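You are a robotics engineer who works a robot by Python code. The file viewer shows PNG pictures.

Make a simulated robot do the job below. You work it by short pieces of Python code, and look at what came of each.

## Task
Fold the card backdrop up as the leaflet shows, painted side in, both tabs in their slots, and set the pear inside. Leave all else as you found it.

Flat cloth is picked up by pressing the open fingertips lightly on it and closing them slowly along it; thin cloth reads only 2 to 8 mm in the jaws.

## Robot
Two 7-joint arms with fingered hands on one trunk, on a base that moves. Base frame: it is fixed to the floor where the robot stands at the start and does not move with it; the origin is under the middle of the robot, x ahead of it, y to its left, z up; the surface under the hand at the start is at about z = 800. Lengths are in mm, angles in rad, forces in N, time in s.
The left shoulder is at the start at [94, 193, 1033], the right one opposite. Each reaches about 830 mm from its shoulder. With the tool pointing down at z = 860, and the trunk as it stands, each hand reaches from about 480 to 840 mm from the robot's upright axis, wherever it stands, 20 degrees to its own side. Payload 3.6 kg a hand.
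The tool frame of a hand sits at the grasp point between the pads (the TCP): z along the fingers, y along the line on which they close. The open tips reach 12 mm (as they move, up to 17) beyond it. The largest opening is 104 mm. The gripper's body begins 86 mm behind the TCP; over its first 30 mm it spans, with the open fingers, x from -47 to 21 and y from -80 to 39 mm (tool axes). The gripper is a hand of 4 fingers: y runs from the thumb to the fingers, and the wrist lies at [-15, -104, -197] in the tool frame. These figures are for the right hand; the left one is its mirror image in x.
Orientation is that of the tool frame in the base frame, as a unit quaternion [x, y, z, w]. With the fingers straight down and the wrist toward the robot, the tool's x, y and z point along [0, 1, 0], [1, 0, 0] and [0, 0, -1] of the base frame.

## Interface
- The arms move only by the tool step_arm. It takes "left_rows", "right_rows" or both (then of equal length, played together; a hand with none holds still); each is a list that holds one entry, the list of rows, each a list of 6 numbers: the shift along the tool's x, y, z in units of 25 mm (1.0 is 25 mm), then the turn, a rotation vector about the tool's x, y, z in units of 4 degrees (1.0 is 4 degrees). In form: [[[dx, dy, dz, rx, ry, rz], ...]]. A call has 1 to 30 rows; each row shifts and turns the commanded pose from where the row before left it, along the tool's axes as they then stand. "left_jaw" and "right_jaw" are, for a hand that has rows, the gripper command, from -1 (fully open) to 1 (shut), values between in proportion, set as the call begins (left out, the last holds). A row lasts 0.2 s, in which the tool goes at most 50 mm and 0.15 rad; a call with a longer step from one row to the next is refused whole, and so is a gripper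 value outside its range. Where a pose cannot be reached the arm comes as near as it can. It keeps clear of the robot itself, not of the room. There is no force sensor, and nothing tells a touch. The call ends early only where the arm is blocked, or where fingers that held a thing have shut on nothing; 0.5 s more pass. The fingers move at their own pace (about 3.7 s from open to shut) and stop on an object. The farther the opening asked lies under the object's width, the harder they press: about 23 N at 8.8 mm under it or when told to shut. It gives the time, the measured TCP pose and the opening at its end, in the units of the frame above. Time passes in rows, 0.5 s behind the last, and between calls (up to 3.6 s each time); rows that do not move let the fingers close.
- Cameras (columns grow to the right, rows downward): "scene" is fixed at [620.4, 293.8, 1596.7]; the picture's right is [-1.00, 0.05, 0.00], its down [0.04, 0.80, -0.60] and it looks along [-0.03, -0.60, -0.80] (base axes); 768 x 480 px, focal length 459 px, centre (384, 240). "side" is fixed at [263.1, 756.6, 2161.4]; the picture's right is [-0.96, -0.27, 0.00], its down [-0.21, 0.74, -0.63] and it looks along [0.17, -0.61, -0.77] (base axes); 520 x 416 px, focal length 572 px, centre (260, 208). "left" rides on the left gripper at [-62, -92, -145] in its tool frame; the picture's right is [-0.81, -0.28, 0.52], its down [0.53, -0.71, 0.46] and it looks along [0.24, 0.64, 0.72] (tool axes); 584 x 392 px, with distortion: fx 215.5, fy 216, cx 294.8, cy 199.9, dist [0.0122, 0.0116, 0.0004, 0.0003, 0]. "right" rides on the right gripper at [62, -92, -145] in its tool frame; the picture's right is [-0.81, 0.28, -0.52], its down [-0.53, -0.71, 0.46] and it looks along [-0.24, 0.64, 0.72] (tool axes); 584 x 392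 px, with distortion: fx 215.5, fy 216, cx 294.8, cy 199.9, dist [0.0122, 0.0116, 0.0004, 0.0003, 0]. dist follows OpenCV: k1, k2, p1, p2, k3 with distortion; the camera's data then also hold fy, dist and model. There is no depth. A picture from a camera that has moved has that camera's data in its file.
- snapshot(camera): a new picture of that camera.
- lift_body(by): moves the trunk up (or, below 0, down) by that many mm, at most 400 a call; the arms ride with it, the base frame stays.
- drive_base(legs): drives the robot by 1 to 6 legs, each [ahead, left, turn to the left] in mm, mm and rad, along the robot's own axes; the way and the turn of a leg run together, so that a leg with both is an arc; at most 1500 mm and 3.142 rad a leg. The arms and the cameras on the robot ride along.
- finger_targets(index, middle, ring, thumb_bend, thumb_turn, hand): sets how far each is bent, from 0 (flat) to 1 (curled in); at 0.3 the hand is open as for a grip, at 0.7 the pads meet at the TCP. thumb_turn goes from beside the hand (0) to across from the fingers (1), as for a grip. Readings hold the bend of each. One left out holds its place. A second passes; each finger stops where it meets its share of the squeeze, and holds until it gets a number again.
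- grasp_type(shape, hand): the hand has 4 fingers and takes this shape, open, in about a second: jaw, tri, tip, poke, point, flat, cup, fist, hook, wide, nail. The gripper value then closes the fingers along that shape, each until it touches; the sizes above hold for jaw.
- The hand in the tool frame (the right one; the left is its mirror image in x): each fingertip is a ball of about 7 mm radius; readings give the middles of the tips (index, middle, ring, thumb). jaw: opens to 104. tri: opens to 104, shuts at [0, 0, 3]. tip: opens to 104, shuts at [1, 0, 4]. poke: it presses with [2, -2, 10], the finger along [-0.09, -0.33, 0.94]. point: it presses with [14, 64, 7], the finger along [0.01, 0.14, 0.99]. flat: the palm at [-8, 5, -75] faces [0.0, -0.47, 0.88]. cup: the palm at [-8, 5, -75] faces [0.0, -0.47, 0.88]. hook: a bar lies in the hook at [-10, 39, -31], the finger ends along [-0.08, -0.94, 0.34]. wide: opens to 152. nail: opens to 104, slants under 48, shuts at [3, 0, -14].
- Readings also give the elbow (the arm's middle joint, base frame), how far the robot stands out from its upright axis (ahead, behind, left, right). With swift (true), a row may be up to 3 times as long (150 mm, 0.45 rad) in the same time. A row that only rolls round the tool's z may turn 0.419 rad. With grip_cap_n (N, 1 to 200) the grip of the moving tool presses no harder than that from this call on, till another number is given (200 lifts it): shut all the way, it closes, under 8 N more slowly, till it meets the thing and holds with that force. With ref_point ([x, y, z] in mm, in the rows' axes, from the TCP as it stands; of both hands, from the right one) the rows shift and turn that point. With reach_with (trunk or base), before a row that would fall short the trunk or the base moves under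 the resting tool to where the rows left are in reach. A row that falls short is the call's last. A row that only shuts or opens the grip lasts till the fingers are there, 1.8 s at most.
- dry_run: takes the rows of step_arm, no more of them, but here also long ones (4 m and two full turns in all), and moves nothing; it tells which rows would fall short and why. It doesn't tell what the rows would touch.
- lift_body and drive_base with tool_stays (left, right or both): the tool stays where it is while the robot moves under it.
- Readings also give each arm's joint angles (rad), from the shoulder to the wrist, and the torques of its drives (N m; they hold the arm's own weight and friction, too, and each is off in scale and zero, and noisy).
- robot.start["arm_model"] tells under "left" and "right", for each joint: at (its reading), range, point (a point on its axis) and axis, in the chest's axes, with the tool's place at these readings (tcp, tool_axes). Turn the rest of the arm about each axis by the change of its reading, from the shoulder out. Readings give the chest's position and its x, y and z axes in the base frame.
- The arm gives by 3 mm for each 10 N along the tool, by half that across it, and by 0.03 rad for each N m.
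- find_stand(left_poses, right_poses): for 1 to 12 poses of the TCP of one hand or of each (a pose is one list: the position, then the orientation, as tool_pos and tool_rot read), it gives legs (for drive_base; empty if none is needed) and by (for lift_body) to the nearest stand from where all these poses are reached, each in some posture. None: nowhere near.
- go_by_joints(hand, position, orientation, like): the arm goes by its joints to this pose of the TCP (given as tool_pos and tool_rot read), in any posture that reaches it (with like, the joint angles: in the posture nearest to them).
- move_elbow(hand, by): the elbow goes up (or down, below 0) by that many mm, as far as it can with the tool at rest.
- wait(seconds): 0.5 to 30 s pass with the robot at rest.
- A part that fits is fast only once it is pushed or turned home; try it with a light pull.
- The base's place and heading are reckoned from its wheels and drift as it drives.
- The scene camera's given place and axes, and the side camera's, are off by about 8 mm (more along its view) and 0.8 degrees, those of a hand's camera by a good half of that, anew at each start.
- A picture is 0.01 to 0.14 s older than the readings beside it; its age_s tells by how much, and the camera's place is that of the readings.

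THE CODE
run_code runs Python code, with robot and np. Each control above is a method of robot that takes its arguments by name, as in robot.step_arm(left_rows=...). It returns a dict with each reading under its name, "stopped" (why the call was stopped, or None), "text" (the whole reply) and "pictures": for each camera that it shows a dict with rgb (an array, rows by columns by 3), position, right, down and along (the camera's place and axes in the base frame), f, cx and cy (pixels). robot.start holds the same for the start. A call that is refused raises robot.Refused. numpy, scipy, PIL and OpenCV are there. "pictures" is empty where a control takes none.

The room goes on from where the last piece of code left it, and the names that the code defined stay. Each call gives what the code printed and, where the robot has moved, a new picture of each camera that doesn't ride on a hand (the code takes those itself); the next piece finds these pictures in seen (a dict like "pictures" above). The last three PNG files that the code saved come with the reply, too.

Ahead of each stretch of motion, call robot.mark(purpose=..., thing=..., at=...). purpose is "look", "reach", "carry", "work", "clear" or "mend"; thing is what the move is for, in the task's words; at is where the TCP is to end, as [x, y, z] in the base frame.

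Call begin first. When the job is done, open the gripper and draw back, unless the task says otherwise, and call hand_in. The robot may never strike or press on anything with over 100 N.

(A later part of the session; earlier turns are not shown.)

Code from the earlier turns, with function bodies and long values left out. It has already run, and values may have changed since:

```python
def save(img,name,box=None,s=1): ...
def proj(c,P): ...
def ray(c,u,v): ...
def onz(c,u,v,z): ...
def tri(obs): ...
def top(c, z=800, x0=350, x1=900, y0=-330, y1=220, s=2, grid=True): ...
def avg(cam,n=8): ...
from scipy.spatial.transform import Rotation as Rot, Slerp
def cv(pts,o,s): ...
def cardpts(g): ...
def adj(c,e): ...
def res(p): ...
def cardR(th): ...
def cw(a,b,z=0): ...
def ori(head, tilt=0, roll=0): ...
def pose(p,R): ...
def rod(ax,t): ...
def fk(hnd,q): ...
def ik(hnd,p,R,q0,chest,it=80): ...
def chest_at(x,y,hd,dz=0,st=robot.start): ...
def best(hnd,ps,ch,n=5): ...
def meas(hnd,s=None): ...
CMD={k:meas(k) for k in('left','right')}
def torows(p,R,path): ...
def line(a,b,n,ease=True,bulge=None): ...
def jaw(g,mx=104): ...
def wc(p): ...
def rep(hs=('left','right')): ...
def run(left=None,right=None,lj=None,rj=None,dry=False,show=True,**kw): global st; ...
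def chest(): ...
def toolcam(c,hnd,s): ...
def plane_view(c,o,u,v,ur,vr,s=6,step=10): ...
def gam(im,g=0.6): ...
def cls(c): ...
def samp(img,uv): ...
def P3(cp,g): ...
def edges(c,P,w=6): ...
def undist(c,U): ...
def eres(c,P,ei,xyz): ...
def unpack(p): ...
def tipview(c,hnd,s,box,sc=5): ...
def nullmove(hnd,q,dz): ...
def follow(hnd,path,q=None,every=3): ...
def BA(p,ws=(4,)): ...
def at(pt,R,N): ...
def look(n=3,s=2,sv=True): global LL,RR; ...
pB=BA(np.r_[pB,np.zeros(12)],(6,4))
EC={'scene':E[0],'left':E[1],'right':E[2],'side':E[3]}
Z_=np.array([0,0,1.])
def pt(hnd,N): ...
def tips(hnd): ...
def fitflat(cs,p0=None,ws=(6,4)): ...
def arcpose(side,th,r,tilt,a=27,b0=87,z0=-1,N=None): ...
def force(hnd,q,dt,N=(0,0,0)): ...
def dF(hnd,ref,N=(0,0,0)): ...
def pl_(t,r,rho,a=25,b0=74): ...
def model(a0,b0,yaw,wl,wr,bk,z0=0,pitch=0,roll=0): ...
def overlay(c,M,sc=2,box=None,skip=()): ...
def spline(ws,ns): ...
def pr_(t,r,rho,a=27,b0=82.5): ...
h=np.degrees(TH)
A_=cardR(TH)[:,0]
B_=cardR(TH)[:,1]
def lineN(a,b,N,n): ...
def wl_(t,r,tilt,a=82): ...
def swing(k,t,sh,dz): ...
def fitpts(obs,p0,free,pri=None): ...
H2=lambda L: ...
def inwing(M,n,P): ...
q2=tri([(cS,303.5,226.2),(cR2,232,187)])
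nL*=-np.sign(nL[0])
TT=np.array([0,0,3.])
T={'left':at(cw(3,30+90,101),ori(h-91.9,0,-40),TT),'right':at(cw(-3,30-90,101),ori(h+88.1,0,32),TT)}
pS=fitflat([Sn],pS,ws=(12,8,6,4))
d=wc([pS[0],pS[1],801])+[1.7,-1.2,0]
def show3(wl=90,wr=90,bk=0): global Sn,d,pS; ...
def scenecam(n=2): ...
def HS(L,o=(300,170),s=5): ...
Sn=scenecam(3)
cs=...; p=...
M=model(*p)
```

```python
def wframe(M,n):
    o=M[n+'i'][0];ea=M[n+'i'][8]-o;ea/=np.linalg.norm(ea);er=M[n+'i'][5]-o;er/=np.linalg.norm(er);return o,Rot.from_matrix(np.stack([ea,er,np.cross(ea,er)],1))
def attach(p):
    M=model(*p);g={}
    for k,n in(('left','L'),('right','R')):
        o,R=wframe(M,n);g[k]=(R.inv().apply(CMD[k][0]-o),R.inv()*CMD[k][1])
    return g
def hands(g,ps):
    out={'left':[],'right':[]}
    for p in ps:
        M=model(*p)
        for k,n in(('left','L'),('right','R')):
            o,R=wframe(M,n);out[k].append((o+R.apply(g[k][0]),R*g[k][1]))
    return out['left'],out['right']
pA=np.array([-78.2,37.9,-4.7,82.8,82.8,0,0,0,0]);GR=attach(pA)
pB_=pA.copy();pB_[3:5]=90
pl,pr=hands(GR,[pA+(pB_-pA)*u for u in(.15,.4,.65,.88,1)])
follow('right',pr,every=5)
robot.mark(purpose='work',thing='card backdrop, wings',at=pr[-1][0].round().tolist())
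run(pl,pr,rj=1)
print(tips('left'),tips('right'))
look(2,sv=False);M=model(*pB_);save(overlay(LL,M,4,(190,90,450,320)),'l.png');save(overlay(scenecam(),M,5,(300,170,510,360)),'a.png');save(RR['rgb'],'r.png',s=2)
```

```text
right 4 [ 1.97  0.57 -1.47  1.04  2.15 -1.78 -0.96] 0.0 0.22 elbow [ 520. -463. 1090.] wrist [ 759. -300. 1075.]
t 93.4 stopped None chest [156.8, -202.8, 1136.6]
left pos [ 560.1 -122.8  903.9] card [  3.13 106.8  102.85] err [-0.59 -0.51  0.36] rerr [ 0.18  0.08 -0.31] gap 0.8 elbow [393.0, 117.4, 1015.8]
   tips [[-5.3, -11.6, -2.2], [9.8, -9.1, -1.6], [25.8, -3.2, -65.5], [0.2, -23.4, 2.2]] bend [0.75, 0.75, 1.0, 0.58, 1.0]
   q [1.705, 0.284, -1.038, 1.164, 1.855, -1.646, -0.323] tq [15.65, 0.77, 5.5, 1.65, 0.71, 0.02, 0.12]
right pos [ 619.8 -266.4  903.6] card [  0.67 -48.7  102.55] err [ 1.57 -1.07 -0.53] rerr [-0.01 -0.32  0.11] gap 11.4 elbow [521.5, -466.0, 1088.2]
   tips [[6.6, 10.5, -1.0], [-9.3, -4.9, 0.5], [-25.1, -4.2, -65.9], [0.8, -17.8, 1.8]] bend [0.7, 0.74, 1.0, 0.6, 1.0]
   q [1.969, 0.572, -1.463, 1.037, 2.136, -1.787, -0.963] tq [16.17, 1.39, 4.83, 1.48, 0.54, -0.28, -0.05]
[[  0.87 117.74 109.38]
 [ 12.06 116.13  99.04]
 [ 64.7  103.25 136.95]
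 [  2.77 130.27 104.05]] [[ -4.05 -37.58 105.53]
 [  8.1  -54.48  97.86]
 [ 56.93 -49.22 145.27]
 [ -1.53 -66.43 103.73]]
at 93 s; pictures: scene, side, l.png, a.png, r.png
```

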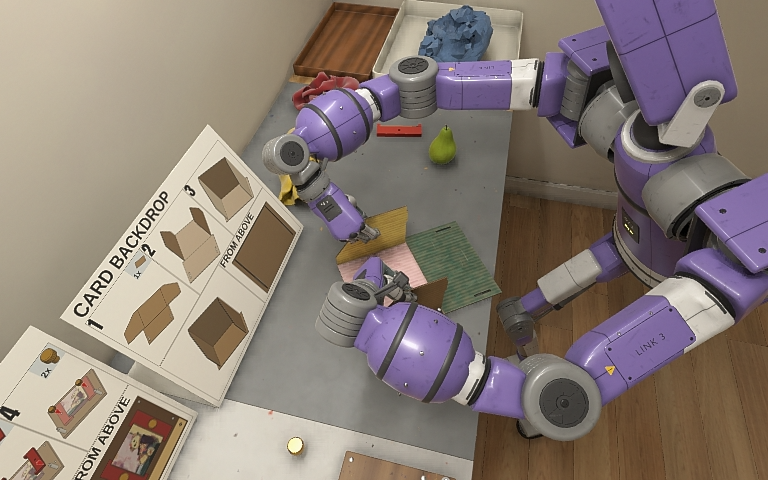

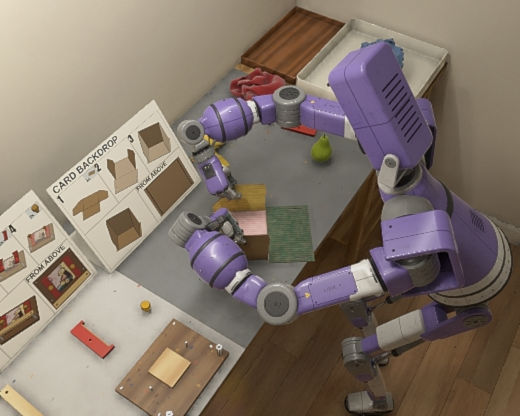

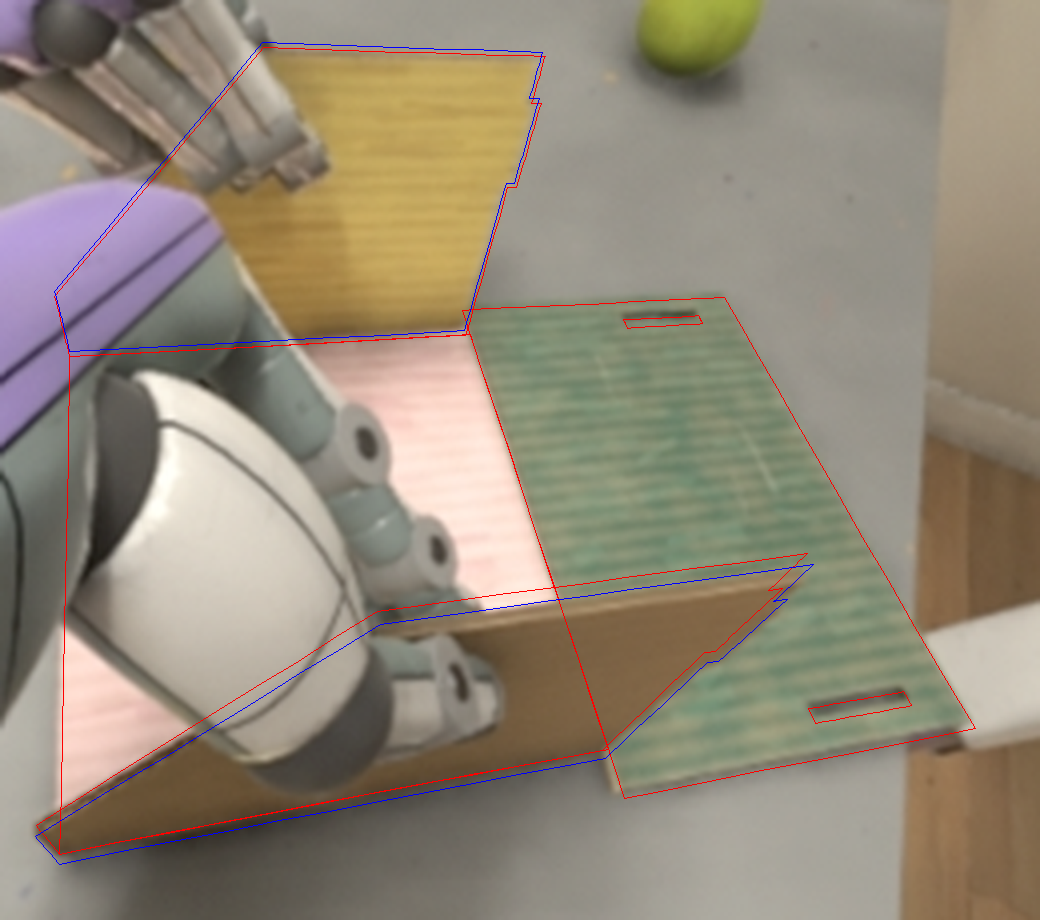

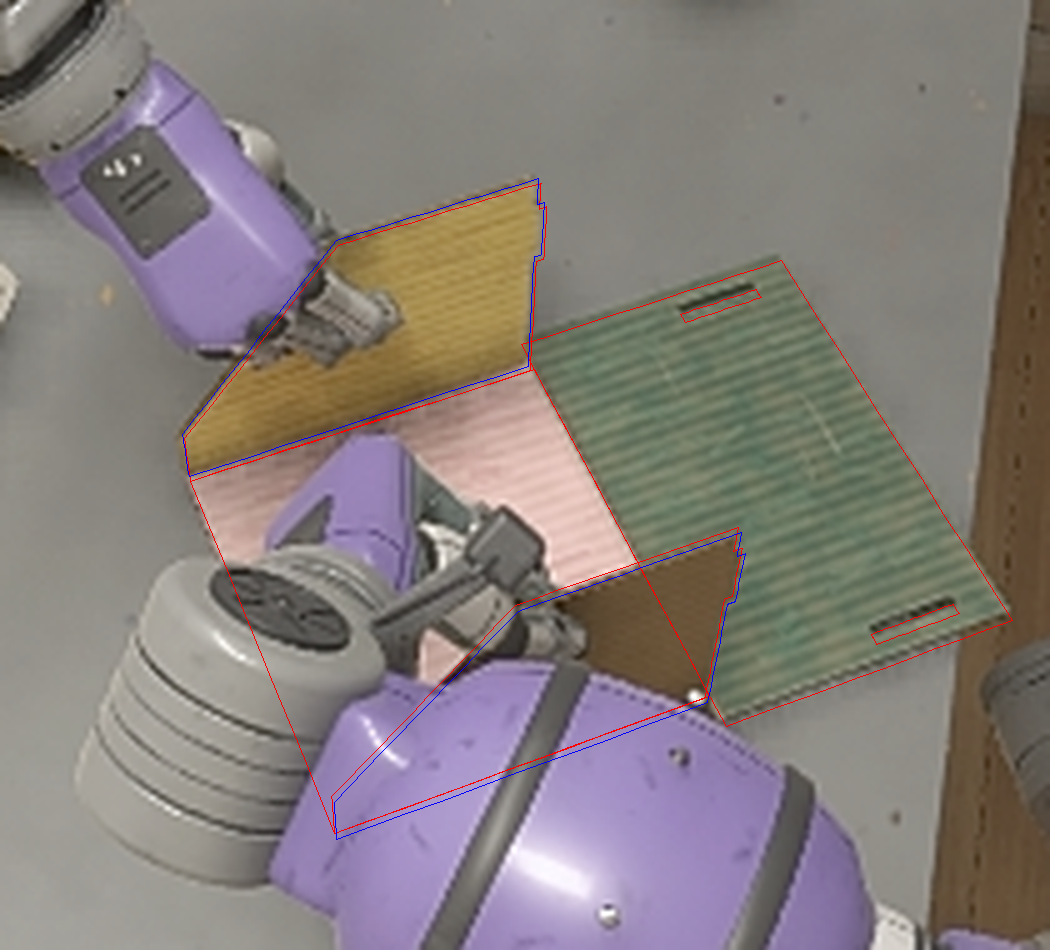

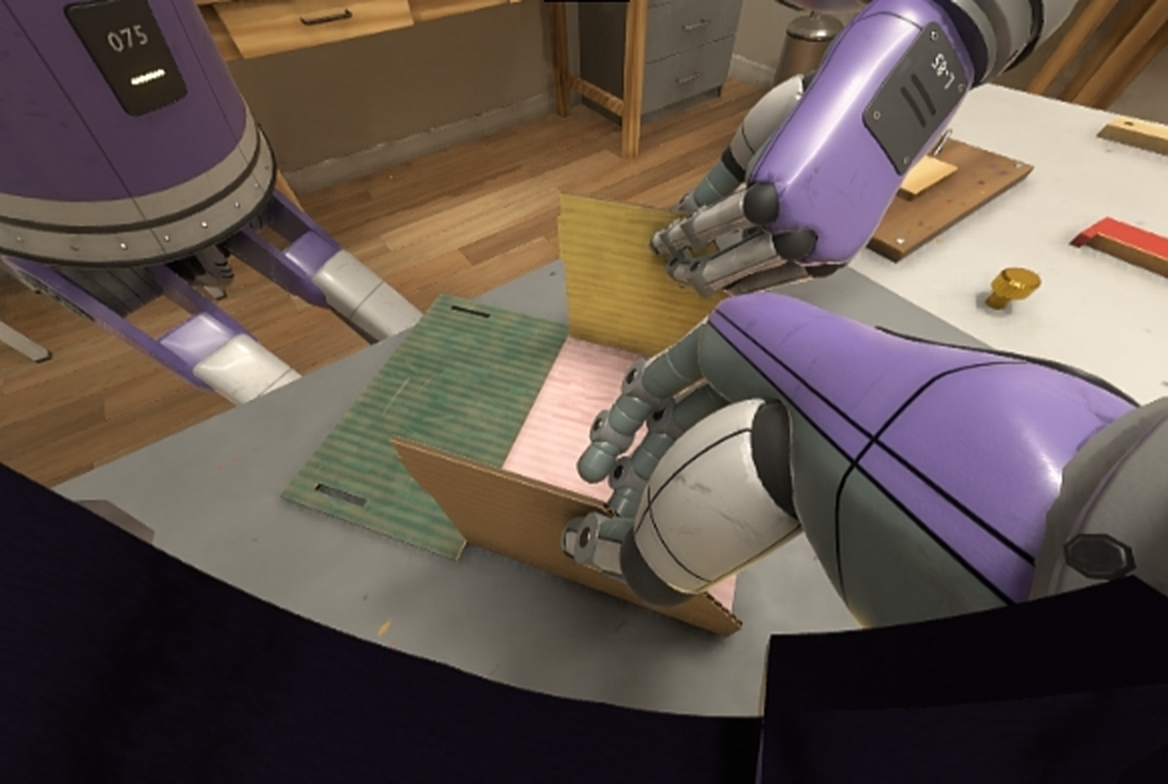

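```python
robot.mark(purpose='mend',thing='card backdrop, right wing',at=CMD['right'][0].round().tolist())
st=robot.finger_targets(index=0.85,hand='right');rep()
look(2,sv=False);M=model(*pB_);save(overlay(LL,M,4,(190,90,450,320)),'l.png');save(overlay(scenecam(),M,5,(300,170,510,360)),'a.png');save(overlay(RR,M,4,(130,90,400,330)),'r.png')
```

```text
t 94.3 stopped None chest [156.8, -202.8, 1136.6]
left pos [ 560.  -122.5  903.8] card [  3.15 107.11 102.75] err [-0.69 -0.21  0.26] rerr [ 0.07  0.09 -0.25] gap 0.5 elbow [393.0, 117.4, 1015.8]
   tips [[-5.3, -11.6, -2.2], [10.1, -10.2, -2.0], [25.8, -3.2, -65.5], [0.2, -23.4, 2.2]] bend [0.75, 0.75, 1.0, 0.58, 1.0]
   q [1.705, 0.284, -1.038, 1.164, 1.857, -1.646, -0.323] tq [15.6, 0.4, 5.55, 2.08, 0.61, 0.14, 0.22]
right pos [ 619.7 -266.7  903.6] card [  0.45 -48.93 102.55] err [ 1.47 -1.37 -0.53] rerr [-0.01 -0.32  0.11] gap 2.6 elbow [521.5, -466.0, 1088.2]
   tips [[6.0, -7.4, -9.4], [-10.0, -6.8, -0.4], [-25.1, -4.2, -65.9], [1.7, -19.5, 3.0]] bend [0.78, 0.74, 1.0, 0.6, 1.0]
   q [1.967, 0.572, -1.463, 1.037, 2.136, -1.789, -0.965] tq [16.48, 0.92, 5.1, 1.54, 0.76, -0.23, -0.05]
at 94 s; pictures: scene, side, l.png, a.png, r.png
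```

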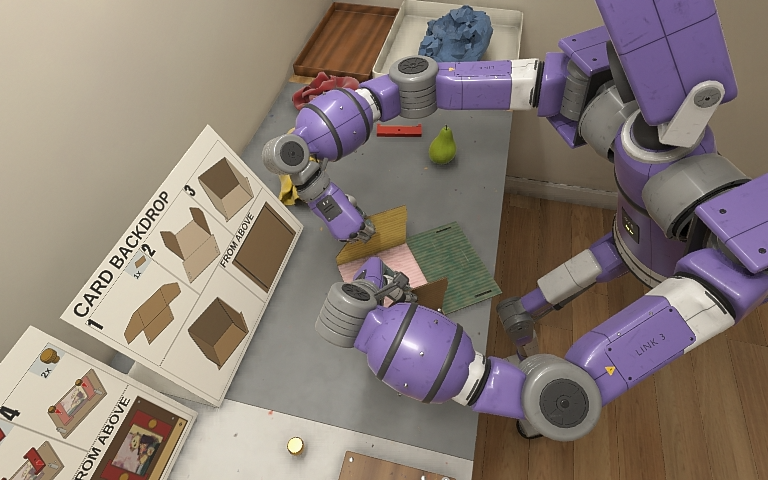

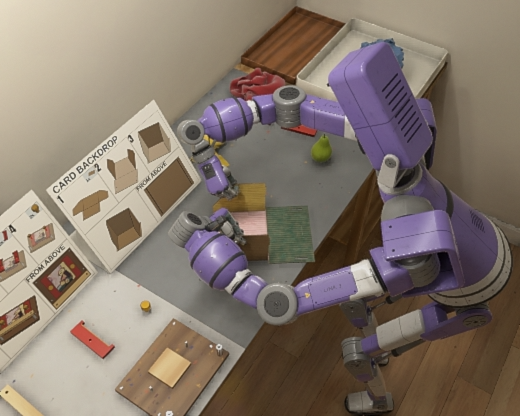

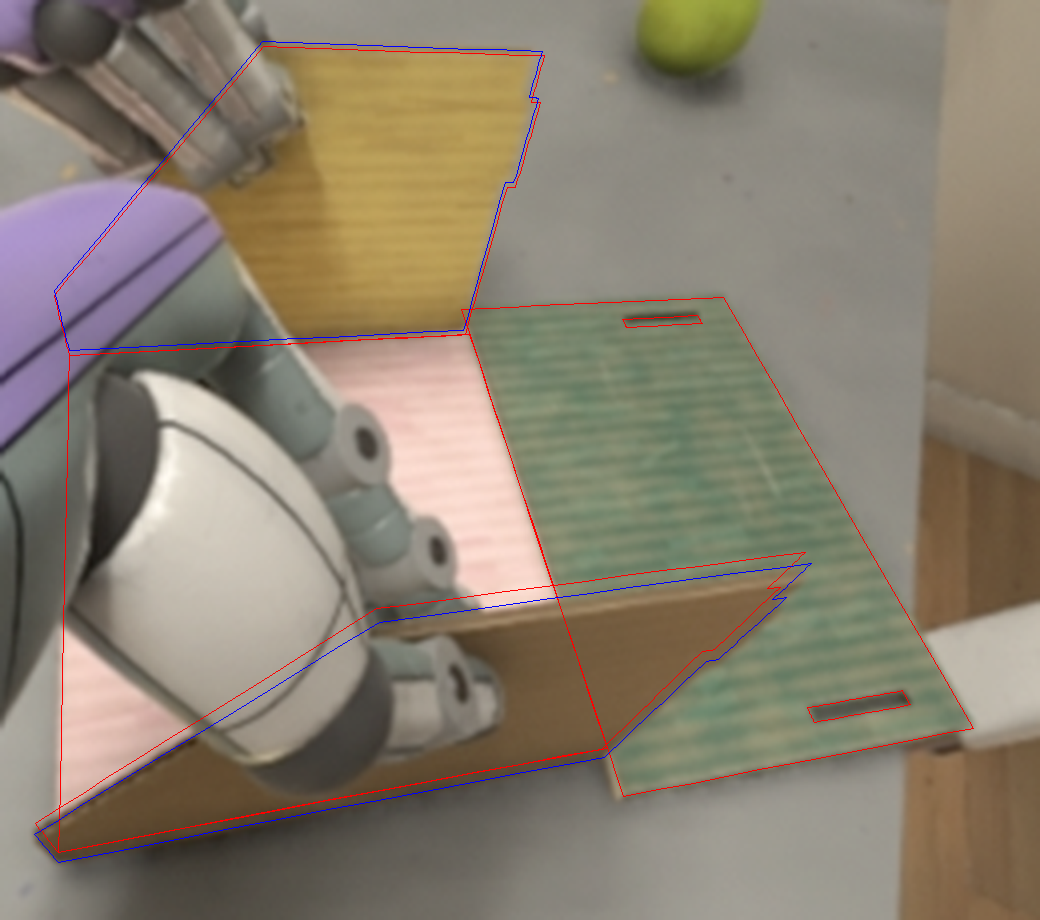

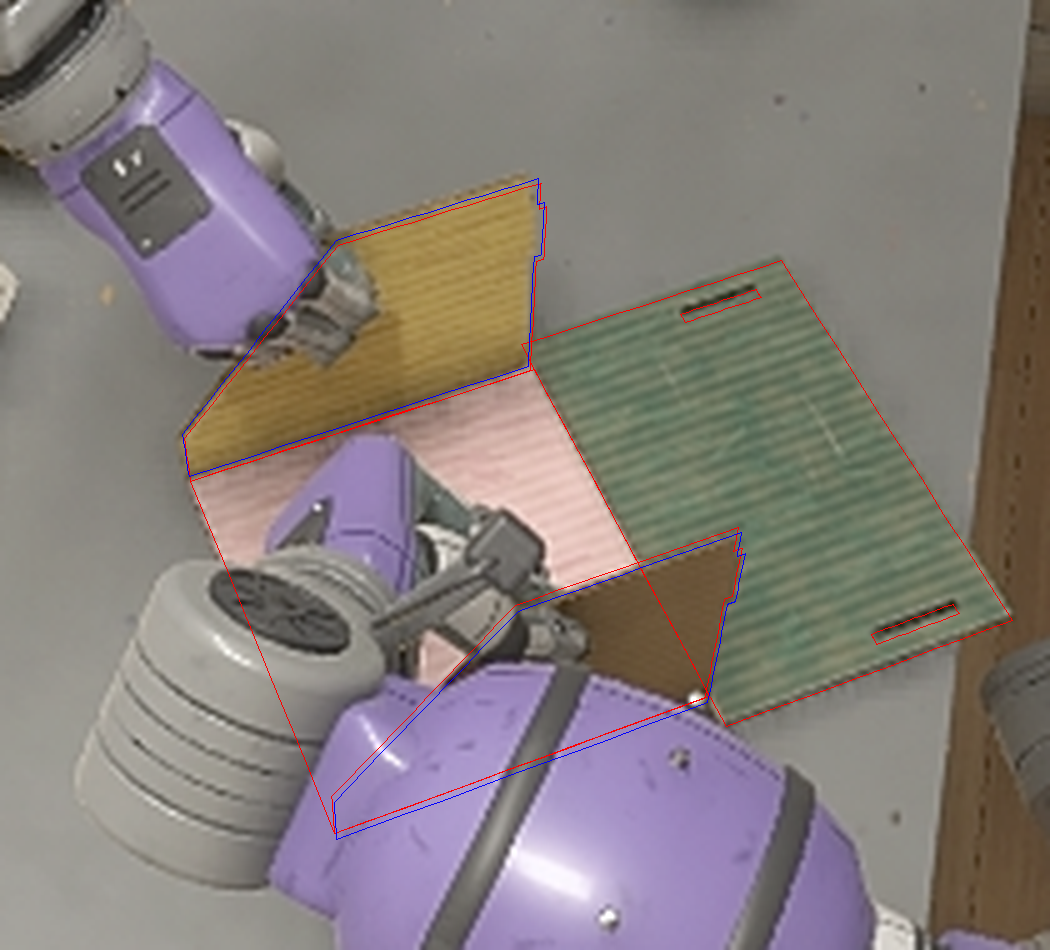

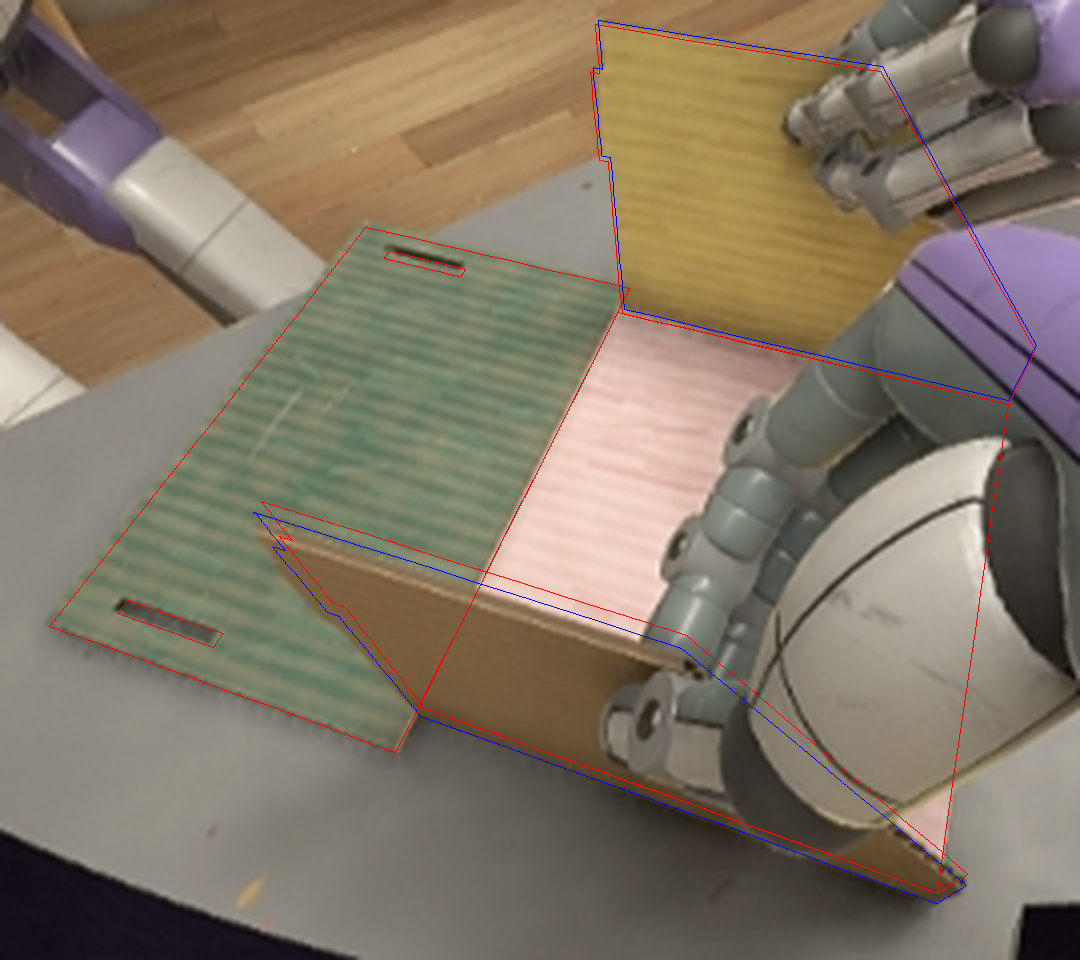

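```python
pA=np.array([-78.2,37.7,-4.7,89.2,88.4,0,0,0,0]);GR=attach(pA)
def sw(t):
    u=t/90;return np.array([-78.2+136*(1-(1-u)**1.25),37.7-15*u,-4.7,89.2+.8*min(1,u*4),88.4+1.6*min(1,u*4),t,1.2*min(1,u*10),0,0])
ts=[2,5,9,14,19.5,25,31,37,43,49,55,61,67,73,79,85,90]
pl,pr=hands(GR,[sw(t) for t in ts])
follow('left',pl,every=4);follow('right',pr,every=4);run(pl,pr,dry=True)
print(tri([(scenecam(),441.7,150.5),(cs[0],190+668/4-.5,90+88/4-.5)]),tri([(scenecam(),446,124),(cs[0],368.5,80)]))
```

```text
left 0 [ 1.71  0.3  -1.04  1.21  1.84 -1.62 -0.31] 0.0 0.38 elbow [ 391.  122. 1019.] wrist [ 652.    6. 1065.]
left 4 [ 1.74  0.41 -1.05  1.54  1.67 -1.49 -0.21] 0.0 0.51 elbow [ 378.  152. 1031.] wrist [ 599.  -15. 1115.]
left 8 [ 1.74  0.52 -1.11  1.96  1.33 -1.36 -0.05] 0.0 0.56 elbow [ 359.  180. 1036.] wrist [ 511.  -46. 1133.]
left 12 [ 1.68  0.57 -1.25  2.3   0.77 -1.33  0.12] 0.0 0.22 elbow [ 343.  190. 1019.] wrist [ 419.  -79. 1096.]
left 16 [ 1.51  0.56 -1.51  2.43  0.03 -1.38  0.16] 0.0 0.08 elbow [320. 180. 969.] wrist [ 347. -105. 1011.]
right 0 [ 1.97  0.6  -1.46  1.09  2.13 -1.76 -0.95] 0.0 0.25 elbow [ 518. -470. 1092.] wrist [ 753. -301. 1082.]
right 4 [ 2.02  0.8  -1.41  1.5   2.01 -1.52 -0.87] 0.0 0.49 elbow [ 497. -528. 1108.] wrist [ 693. -316. 1131.]
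right 8 [ 2.    1.06 -1.37  1.96  1.76 -1.19 -0.8 ] 0.0 0.55 elbow [ 452. -595. 1112.] wrist [ 598. -347. 1145.]
right 12 [ 1.87  1.31 -1.41  2.35  1.27 -0.81 -0.66] 0.0 0.17 elbow [ 391. -647. 1105.] wrist [ 504. -381. 1100.]
right 16 [ 1.49  1.45 -1.47  2.51  0.09 -0.49 -0.08] 0.0 0.01 elbow [ 344. -671. 1090.] wrist [ 431. -407. 1009.]
every row is in reach
left fingertips at the last pose, as now bent (base frame): [[513.0, -133.0, 876.0], [522.0, -130.0, 888.0], [488.0, -150.0, 941.0], [513.0, -120.0, 877.0]]
right fingertips at the last pose, as now bent (base frame): [[562.0, -294.0, 888.0], [577.0, -289.0, 896.0], [530.0, -292.0, 943.0], [577.0, -302.0, 885.0]]
(array([ 432.49, -564.62,  834.31]), [array([-0.3, -0.1]), array([0.3, 0.1])]) (array([ 425.82, -582.01,  903.  ]), [array([-0.1, -0. ]), array([0.1, 0. ])])
at 94 s; pictures: scene, side
```

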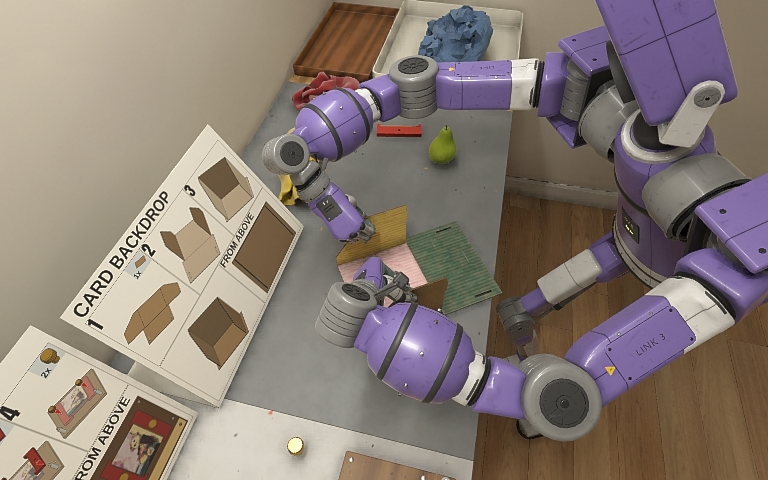

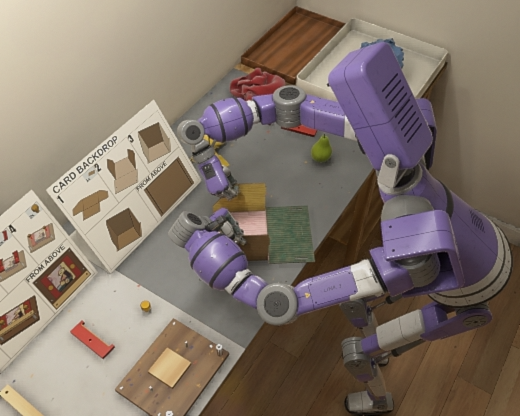

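```python
def sw(t):
    u=t/90;return np.array([-78.2+138*(1-(1-u)**1.25),37.7-13*u,-4.7+3.2*u,89.2+.8*min(1,u*4),88.4+1.6*min(1,u*4),t,1.2*min(1,u*10),0,0])
pl,pr=hands(GR,[sw(t) for t in[2,5,9,14,19.5,25,30.5,35,38,40]])
robot.mark(purpose='work',thing='card backdrop, back',at=pr[-1][0].round().tolist())
run(pl,pr)
look(2,sv=False);M=model(*sw(40));save(overlay(LL,M),'l.png');save(overlay(RR,M),'r.png')
```

```text
t 97.0 stopped None chest [157.0, -204.0, 1136.0]
left pos [ 547.7 -130.3  930.1] card [-11.24 104.86 129.05] err [-0.82 -2.27  0.56] rerr [ 0.11  0.28 -0.16] gap 1.0 elbow [360.9, 175.8, 1037.8]
   tips [[-5.3, -11.6, -2.2], [10.4, -8.9, -1.7], [25.8, -3.2, -65.5], [-1.4, -22.9, 3.0]] bend [0.75, 0.75, 1.0, 0.56, 1.0]
   q [1.744, 0.51, -1.096, 1.918, 1.368, -1.374, -0.038] tq [13.61, 0.34, 6.7, 0.07, -0.33, 0.82, 0.08]
right pos [ 607.9 -266.6  934.1] card [-10.33 -44.14 133.05] err [ 1.91 -0.26 -1.2 ] rerr [-0.1   0.22 -0.08] gap 4.0 elbow [458.6, -585.0, 1109.8]
   tips [[5.4, -8.0, -12.0], [-10.4, -7.6, 0.5], [-25.1, -4.2, -65.9], [2.4, -20.4, 3.3]] bend [0.79, 0.74, 1.0, 0.6, 1.0]
   q [1.997, 1.007, -1.367, 1.883, 1.81, -1.25, -0.838] tq [11.56, 0.24, 6.5, 0.93, 0.57, 0.48, -0.2]
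at 97 s; pictures: scene, side, l.png, r.png
```

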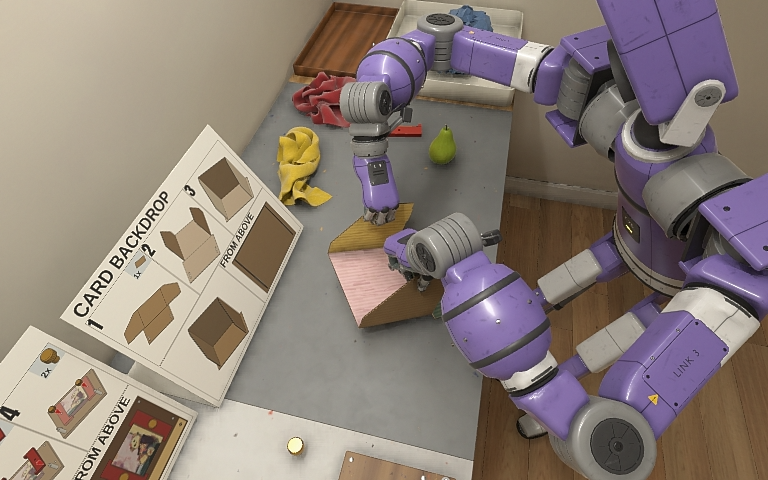

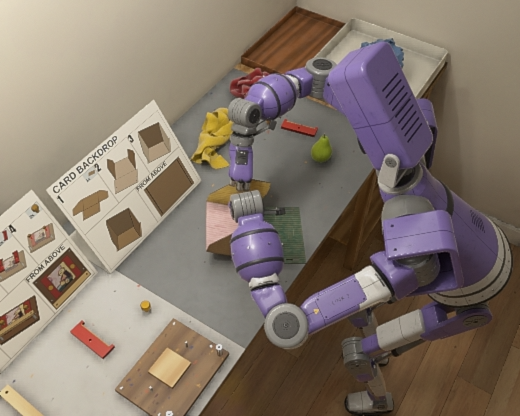

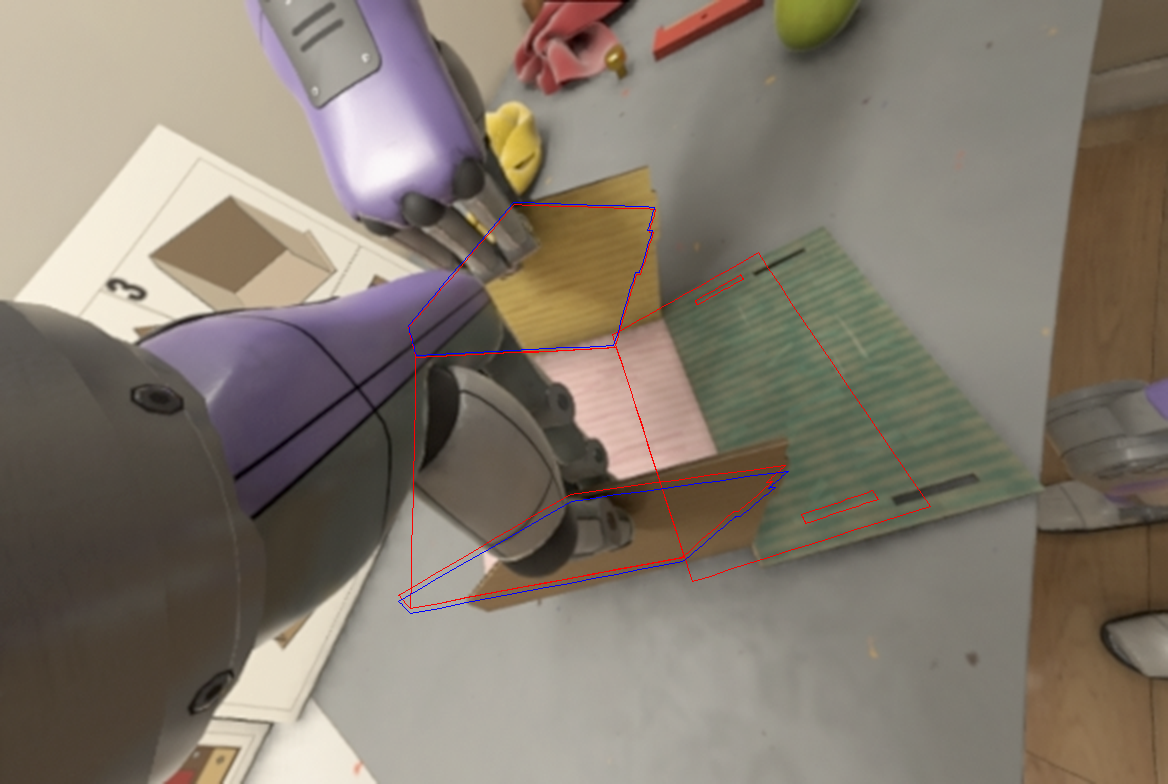

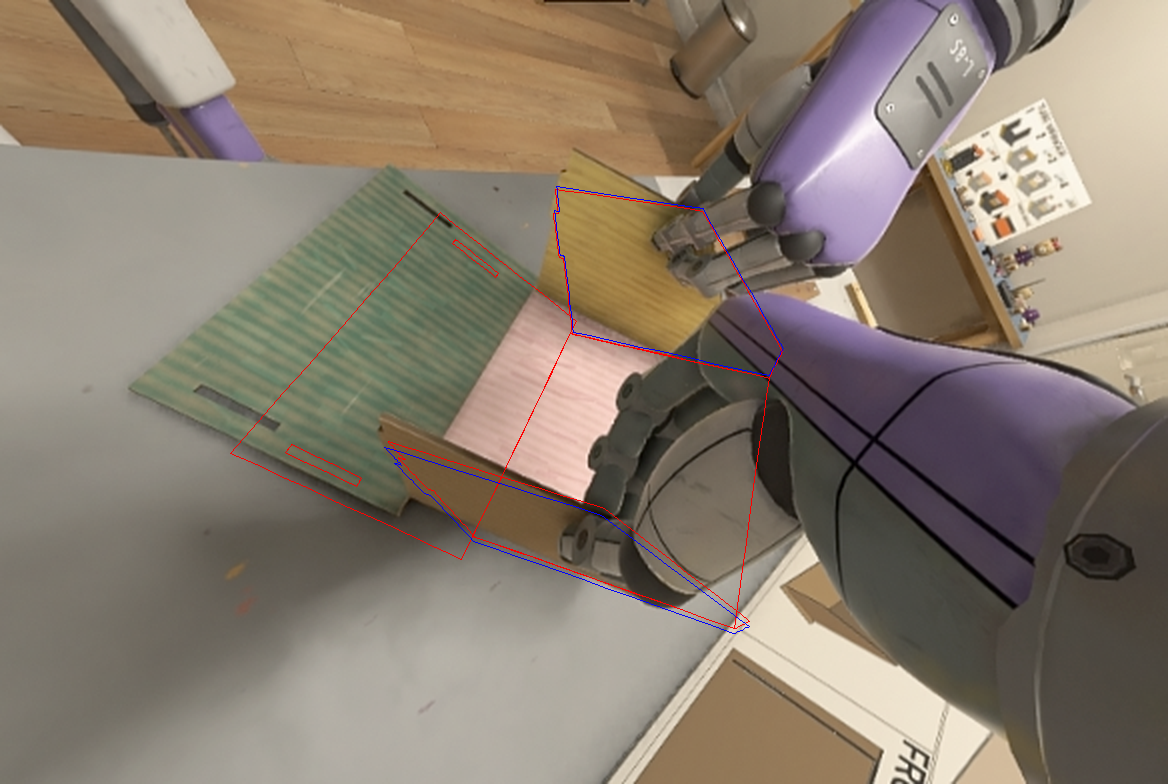

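```python
p,cs=fitpts([(LL,H2([('Ri',5,648,167),('Lo',5,788,443),('floor',2,824,227),('floor',1,1042,487),('floor',0,765,564),('back',3,662,317),('Lo',8,489,611)])),
 (RR,H2([('Li',5,573,150),('Ro',5,382,419),('floor',1,388,165),('floor',2,129,388),('floor',3,399,514),('back',0,536,291)]))],[-45,32,-3,90,90,22,5,-2,0],list(range(9)))
M=model(*p);save(overlay(cs[0],M,3,(180,50,560,330)),'l.png');save(overlay(cs[1],M,3,(40,50,420,330)),'r.png')
for k,n in(('left','L'),('right','R')): print([inwing(M,n,cw(*t)) for t in tips(k)[[0,1,3]]])
print([wc(x) for x in M['floor']],[wc(x) for x in M['back']])
```

```text
[-51.6   39.25  -4.03  92.84  87.25  15.43   6.5   -3.88  -0.28] cost 7.2 [ 0.15  0.27 -0.48 -0.07  0.12  0.01 -0.15  0.55 -0.05 -0.14 -0.02 -0.08]
[array([ 68.87, 109.77,   4.83]), array([ 83.69, 103.94,   5.6 ]), array([ 69.64, 104.44,  -7.04])]
[array([ 83.26, 117.22,  -7.28]), array([ 96.2 , 102.  ,  -4.61]), array([ 83.12, 104.42,   7.98])]
[array([-44.34, 142.29,   6.  ]), array([-174.72,  151.44,   -2.86]), array([-189.24,  -54.65,   -1.86]), array([-58.86, -63.79,   7.  ])] [array([-45.38, 127.53,   6.07]), array([106.21, 117.11,  59.3 ]), array([ 93.77, -59.45,  60.16]), array([-57.82, -49.03,   6.93])]
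at 97 s; pictures: l.png, r.png
```

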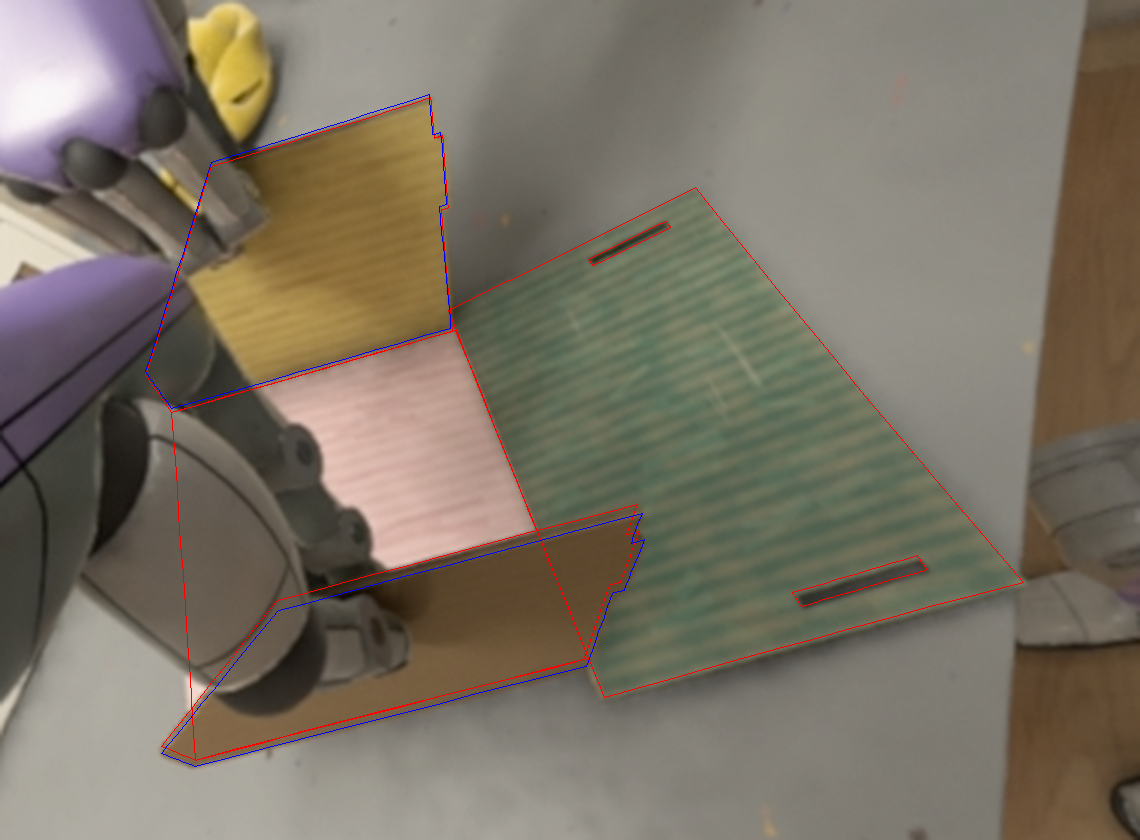

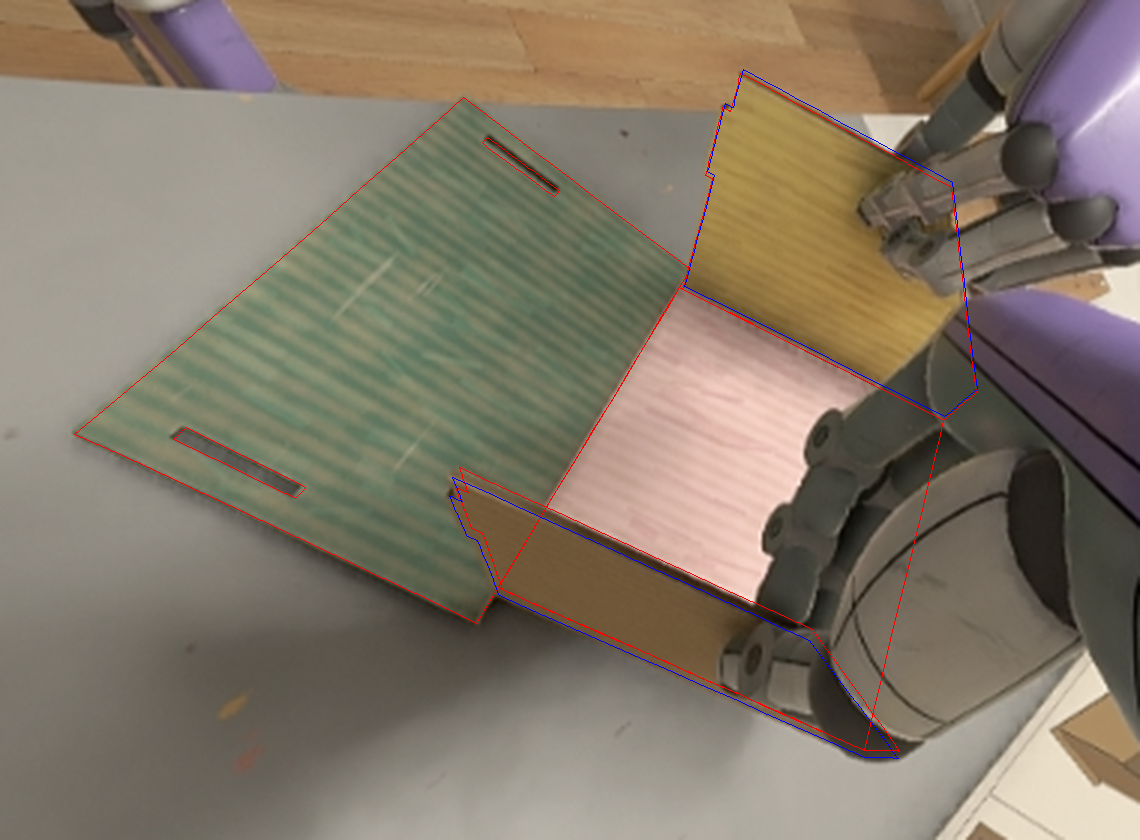

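```python
p1=p.copy();GR=attach(p1);p2=p1.copy();p2[:3]=[58,27,-2];p2[6]=2
n=8;us=np.arange(1,n+1)/n;us=0.3*us+0.7*(3*us**2-2*us**3)
pl,pr=hands(GR,[p1+(p2-p1)*u for u in us])
print([(x-q2[0])@nL for x in model(*p2)['back']],[(x-q2[0])@nL for x in model(*np.r_[p2[:4],50,8,p2[6:]])['Ro']])
pe,Re=pr[-1]
pr2=spline([pr[-1],(pe-22*B_,Re),(pe-30*B_+22*Z_-25*A_,ori(h+85,0,-8)),(cw(-50,-60,125),ori(h+65)),(cw(-45,-28,32),ori(h+55))],[6,3,5,5])
q=follow('right',pr,every=8);follow('right',pr2,q,every=5);follow('left',pl,every=8)
```

```text
[np.float64(207.58028294022688), np.float64(133.413612631916), np.float64(34.699636464848155), np.float64(108.86630677315885)] [np.float64(105.70156276350254), np.float64(114.91148362755051), np.float64(116.7134646130215), np.float64(120.74656721361768), np.float64(118.94458622814668), np.float64(120.87084418664033), np.float64(73.36407275149561), np.float64(22.707280246951218), np.float64(18.87884255444499)]
right 7 [ 2.02  0.69 -1.37  1.3   1.85 -1.35 -1.14] 0.0 0.66 elbow [ 511. -498. 1109.] wrist [ 725. -306. 1142.]
right 3 [ 2.02  0.7  -1.36  1.27  1.86 -1.36 -1.18] 0.0 0.64 elbow [ 510. -501. 1109.] wrist [ 732. -317. 1142.]
right 8 [ 1.99  0.83 -1.28  1.35  1.99 -1.37 -1.22] 0.0 0.64 elbow [ 492. -540. 1105.] wrist [ 724. -372. 1150.]
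right 13 [ 1.91  1.22 -1.34  2.01  1.87 -1.09 -0.6 ] 0.0 0.5 elbow [ 414. -631. 1105.] wrist [ 590. -402. 1123.]
right 18 [ 1.75  1.16 -1.47  2.07  1.51 -0.81 -0.3 ] 0.0 0.45 elbow [ 423. -620. 1075.] wrist [ 563. -371. 1030.]
left 7 [ 1.81  0.38 -1.08  1.44  1.42 -1.35 -0.36] 0.0 0.66 elbow [ 388.  145. 1050.] wrist [ 619.  -11. 1130.]
at 97 s; pictures: none, as the robot has not moved
```

```python
robot.mark(purpose='mend',thing='card backdrop',at=pr[-1][0].round().tolist())
run(pl,pr,show=False)
robot.mark(purpose='reach',thing='card backdrop, floor',at=pr2[-1][0].round().tolist())
run(right=pr2,rj=jaw(62),show=False);rep();stf=st
print(tips('left'),tips('right'))
look(3,sv=False);p3=p2.copy();p3[4]=52;M=model(*p3);save(overlay(LL,M),'l.png');save(overlay(RR,M),'r.png')
```

```text
t 103.3 stopped None chest [156.7, -202.7, 1138.3]
left pos [650.3 -96.9 925.2] card [ 96.18  94.61 124.15] err [-0.83 -1.67  0.16] rerr [-0.11 -0.21 -0.2 ] gap 3.9 elbow [388.1, 144.3, 1049.6]
   tips [[-4.0, -9.7, -1.7], [10.8, -14.3, -6.2], [25.8, -3.2, -65.5], [-2.6, -24.0, 1.8]] bend [0.75, 0.77, 1.0, 0.55, 0.99]
   q [1.799, 0.379, -1.072, 1.443, 1.407, -1.351, -0.356] tq [15.74, 0.48, 6.5, 1.21, 0.04, 0.56, 0.09]
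right pos [ 570.4 -266.9  832.6] card [-44.84 -29.47  31.55] err [ 0.73 -1.29 -0.45] rerr [ 0.09 -0.24 -0.07] gap 62.3 elbow [419.7, -619.2, 1079.0]
   tips [[9.2, 38.6, 3.7], [-8.5, 38.1, 4.0], [-25.4, -7.5, -56.8], [-0.6, -38.9, 3.2]] bend [0.46, 0.46, 0.95, 0.46, 0.99]
   q [1.758, 1.162, -1.487, 2.065, 1.511, -0.796, -0.3] tq [9.78, 2.96, 6.19, 2.39, 0.2, 0.68, -0.15]
[[ 91.2  103.71 126.5 ]
 [105.44 109.45 131.47]
 [121.31  95.67 189.98]
 [ 91.15 118.29 124.05]] [[-30.18   7.4   27.91]
 [-15.98  -3.18  27.67]
 [-28.62 -50.2   88.43]
 [-66.69 -61.66  28.26]]
at 103 s; pictures: scene, side, l.png, r.png
```

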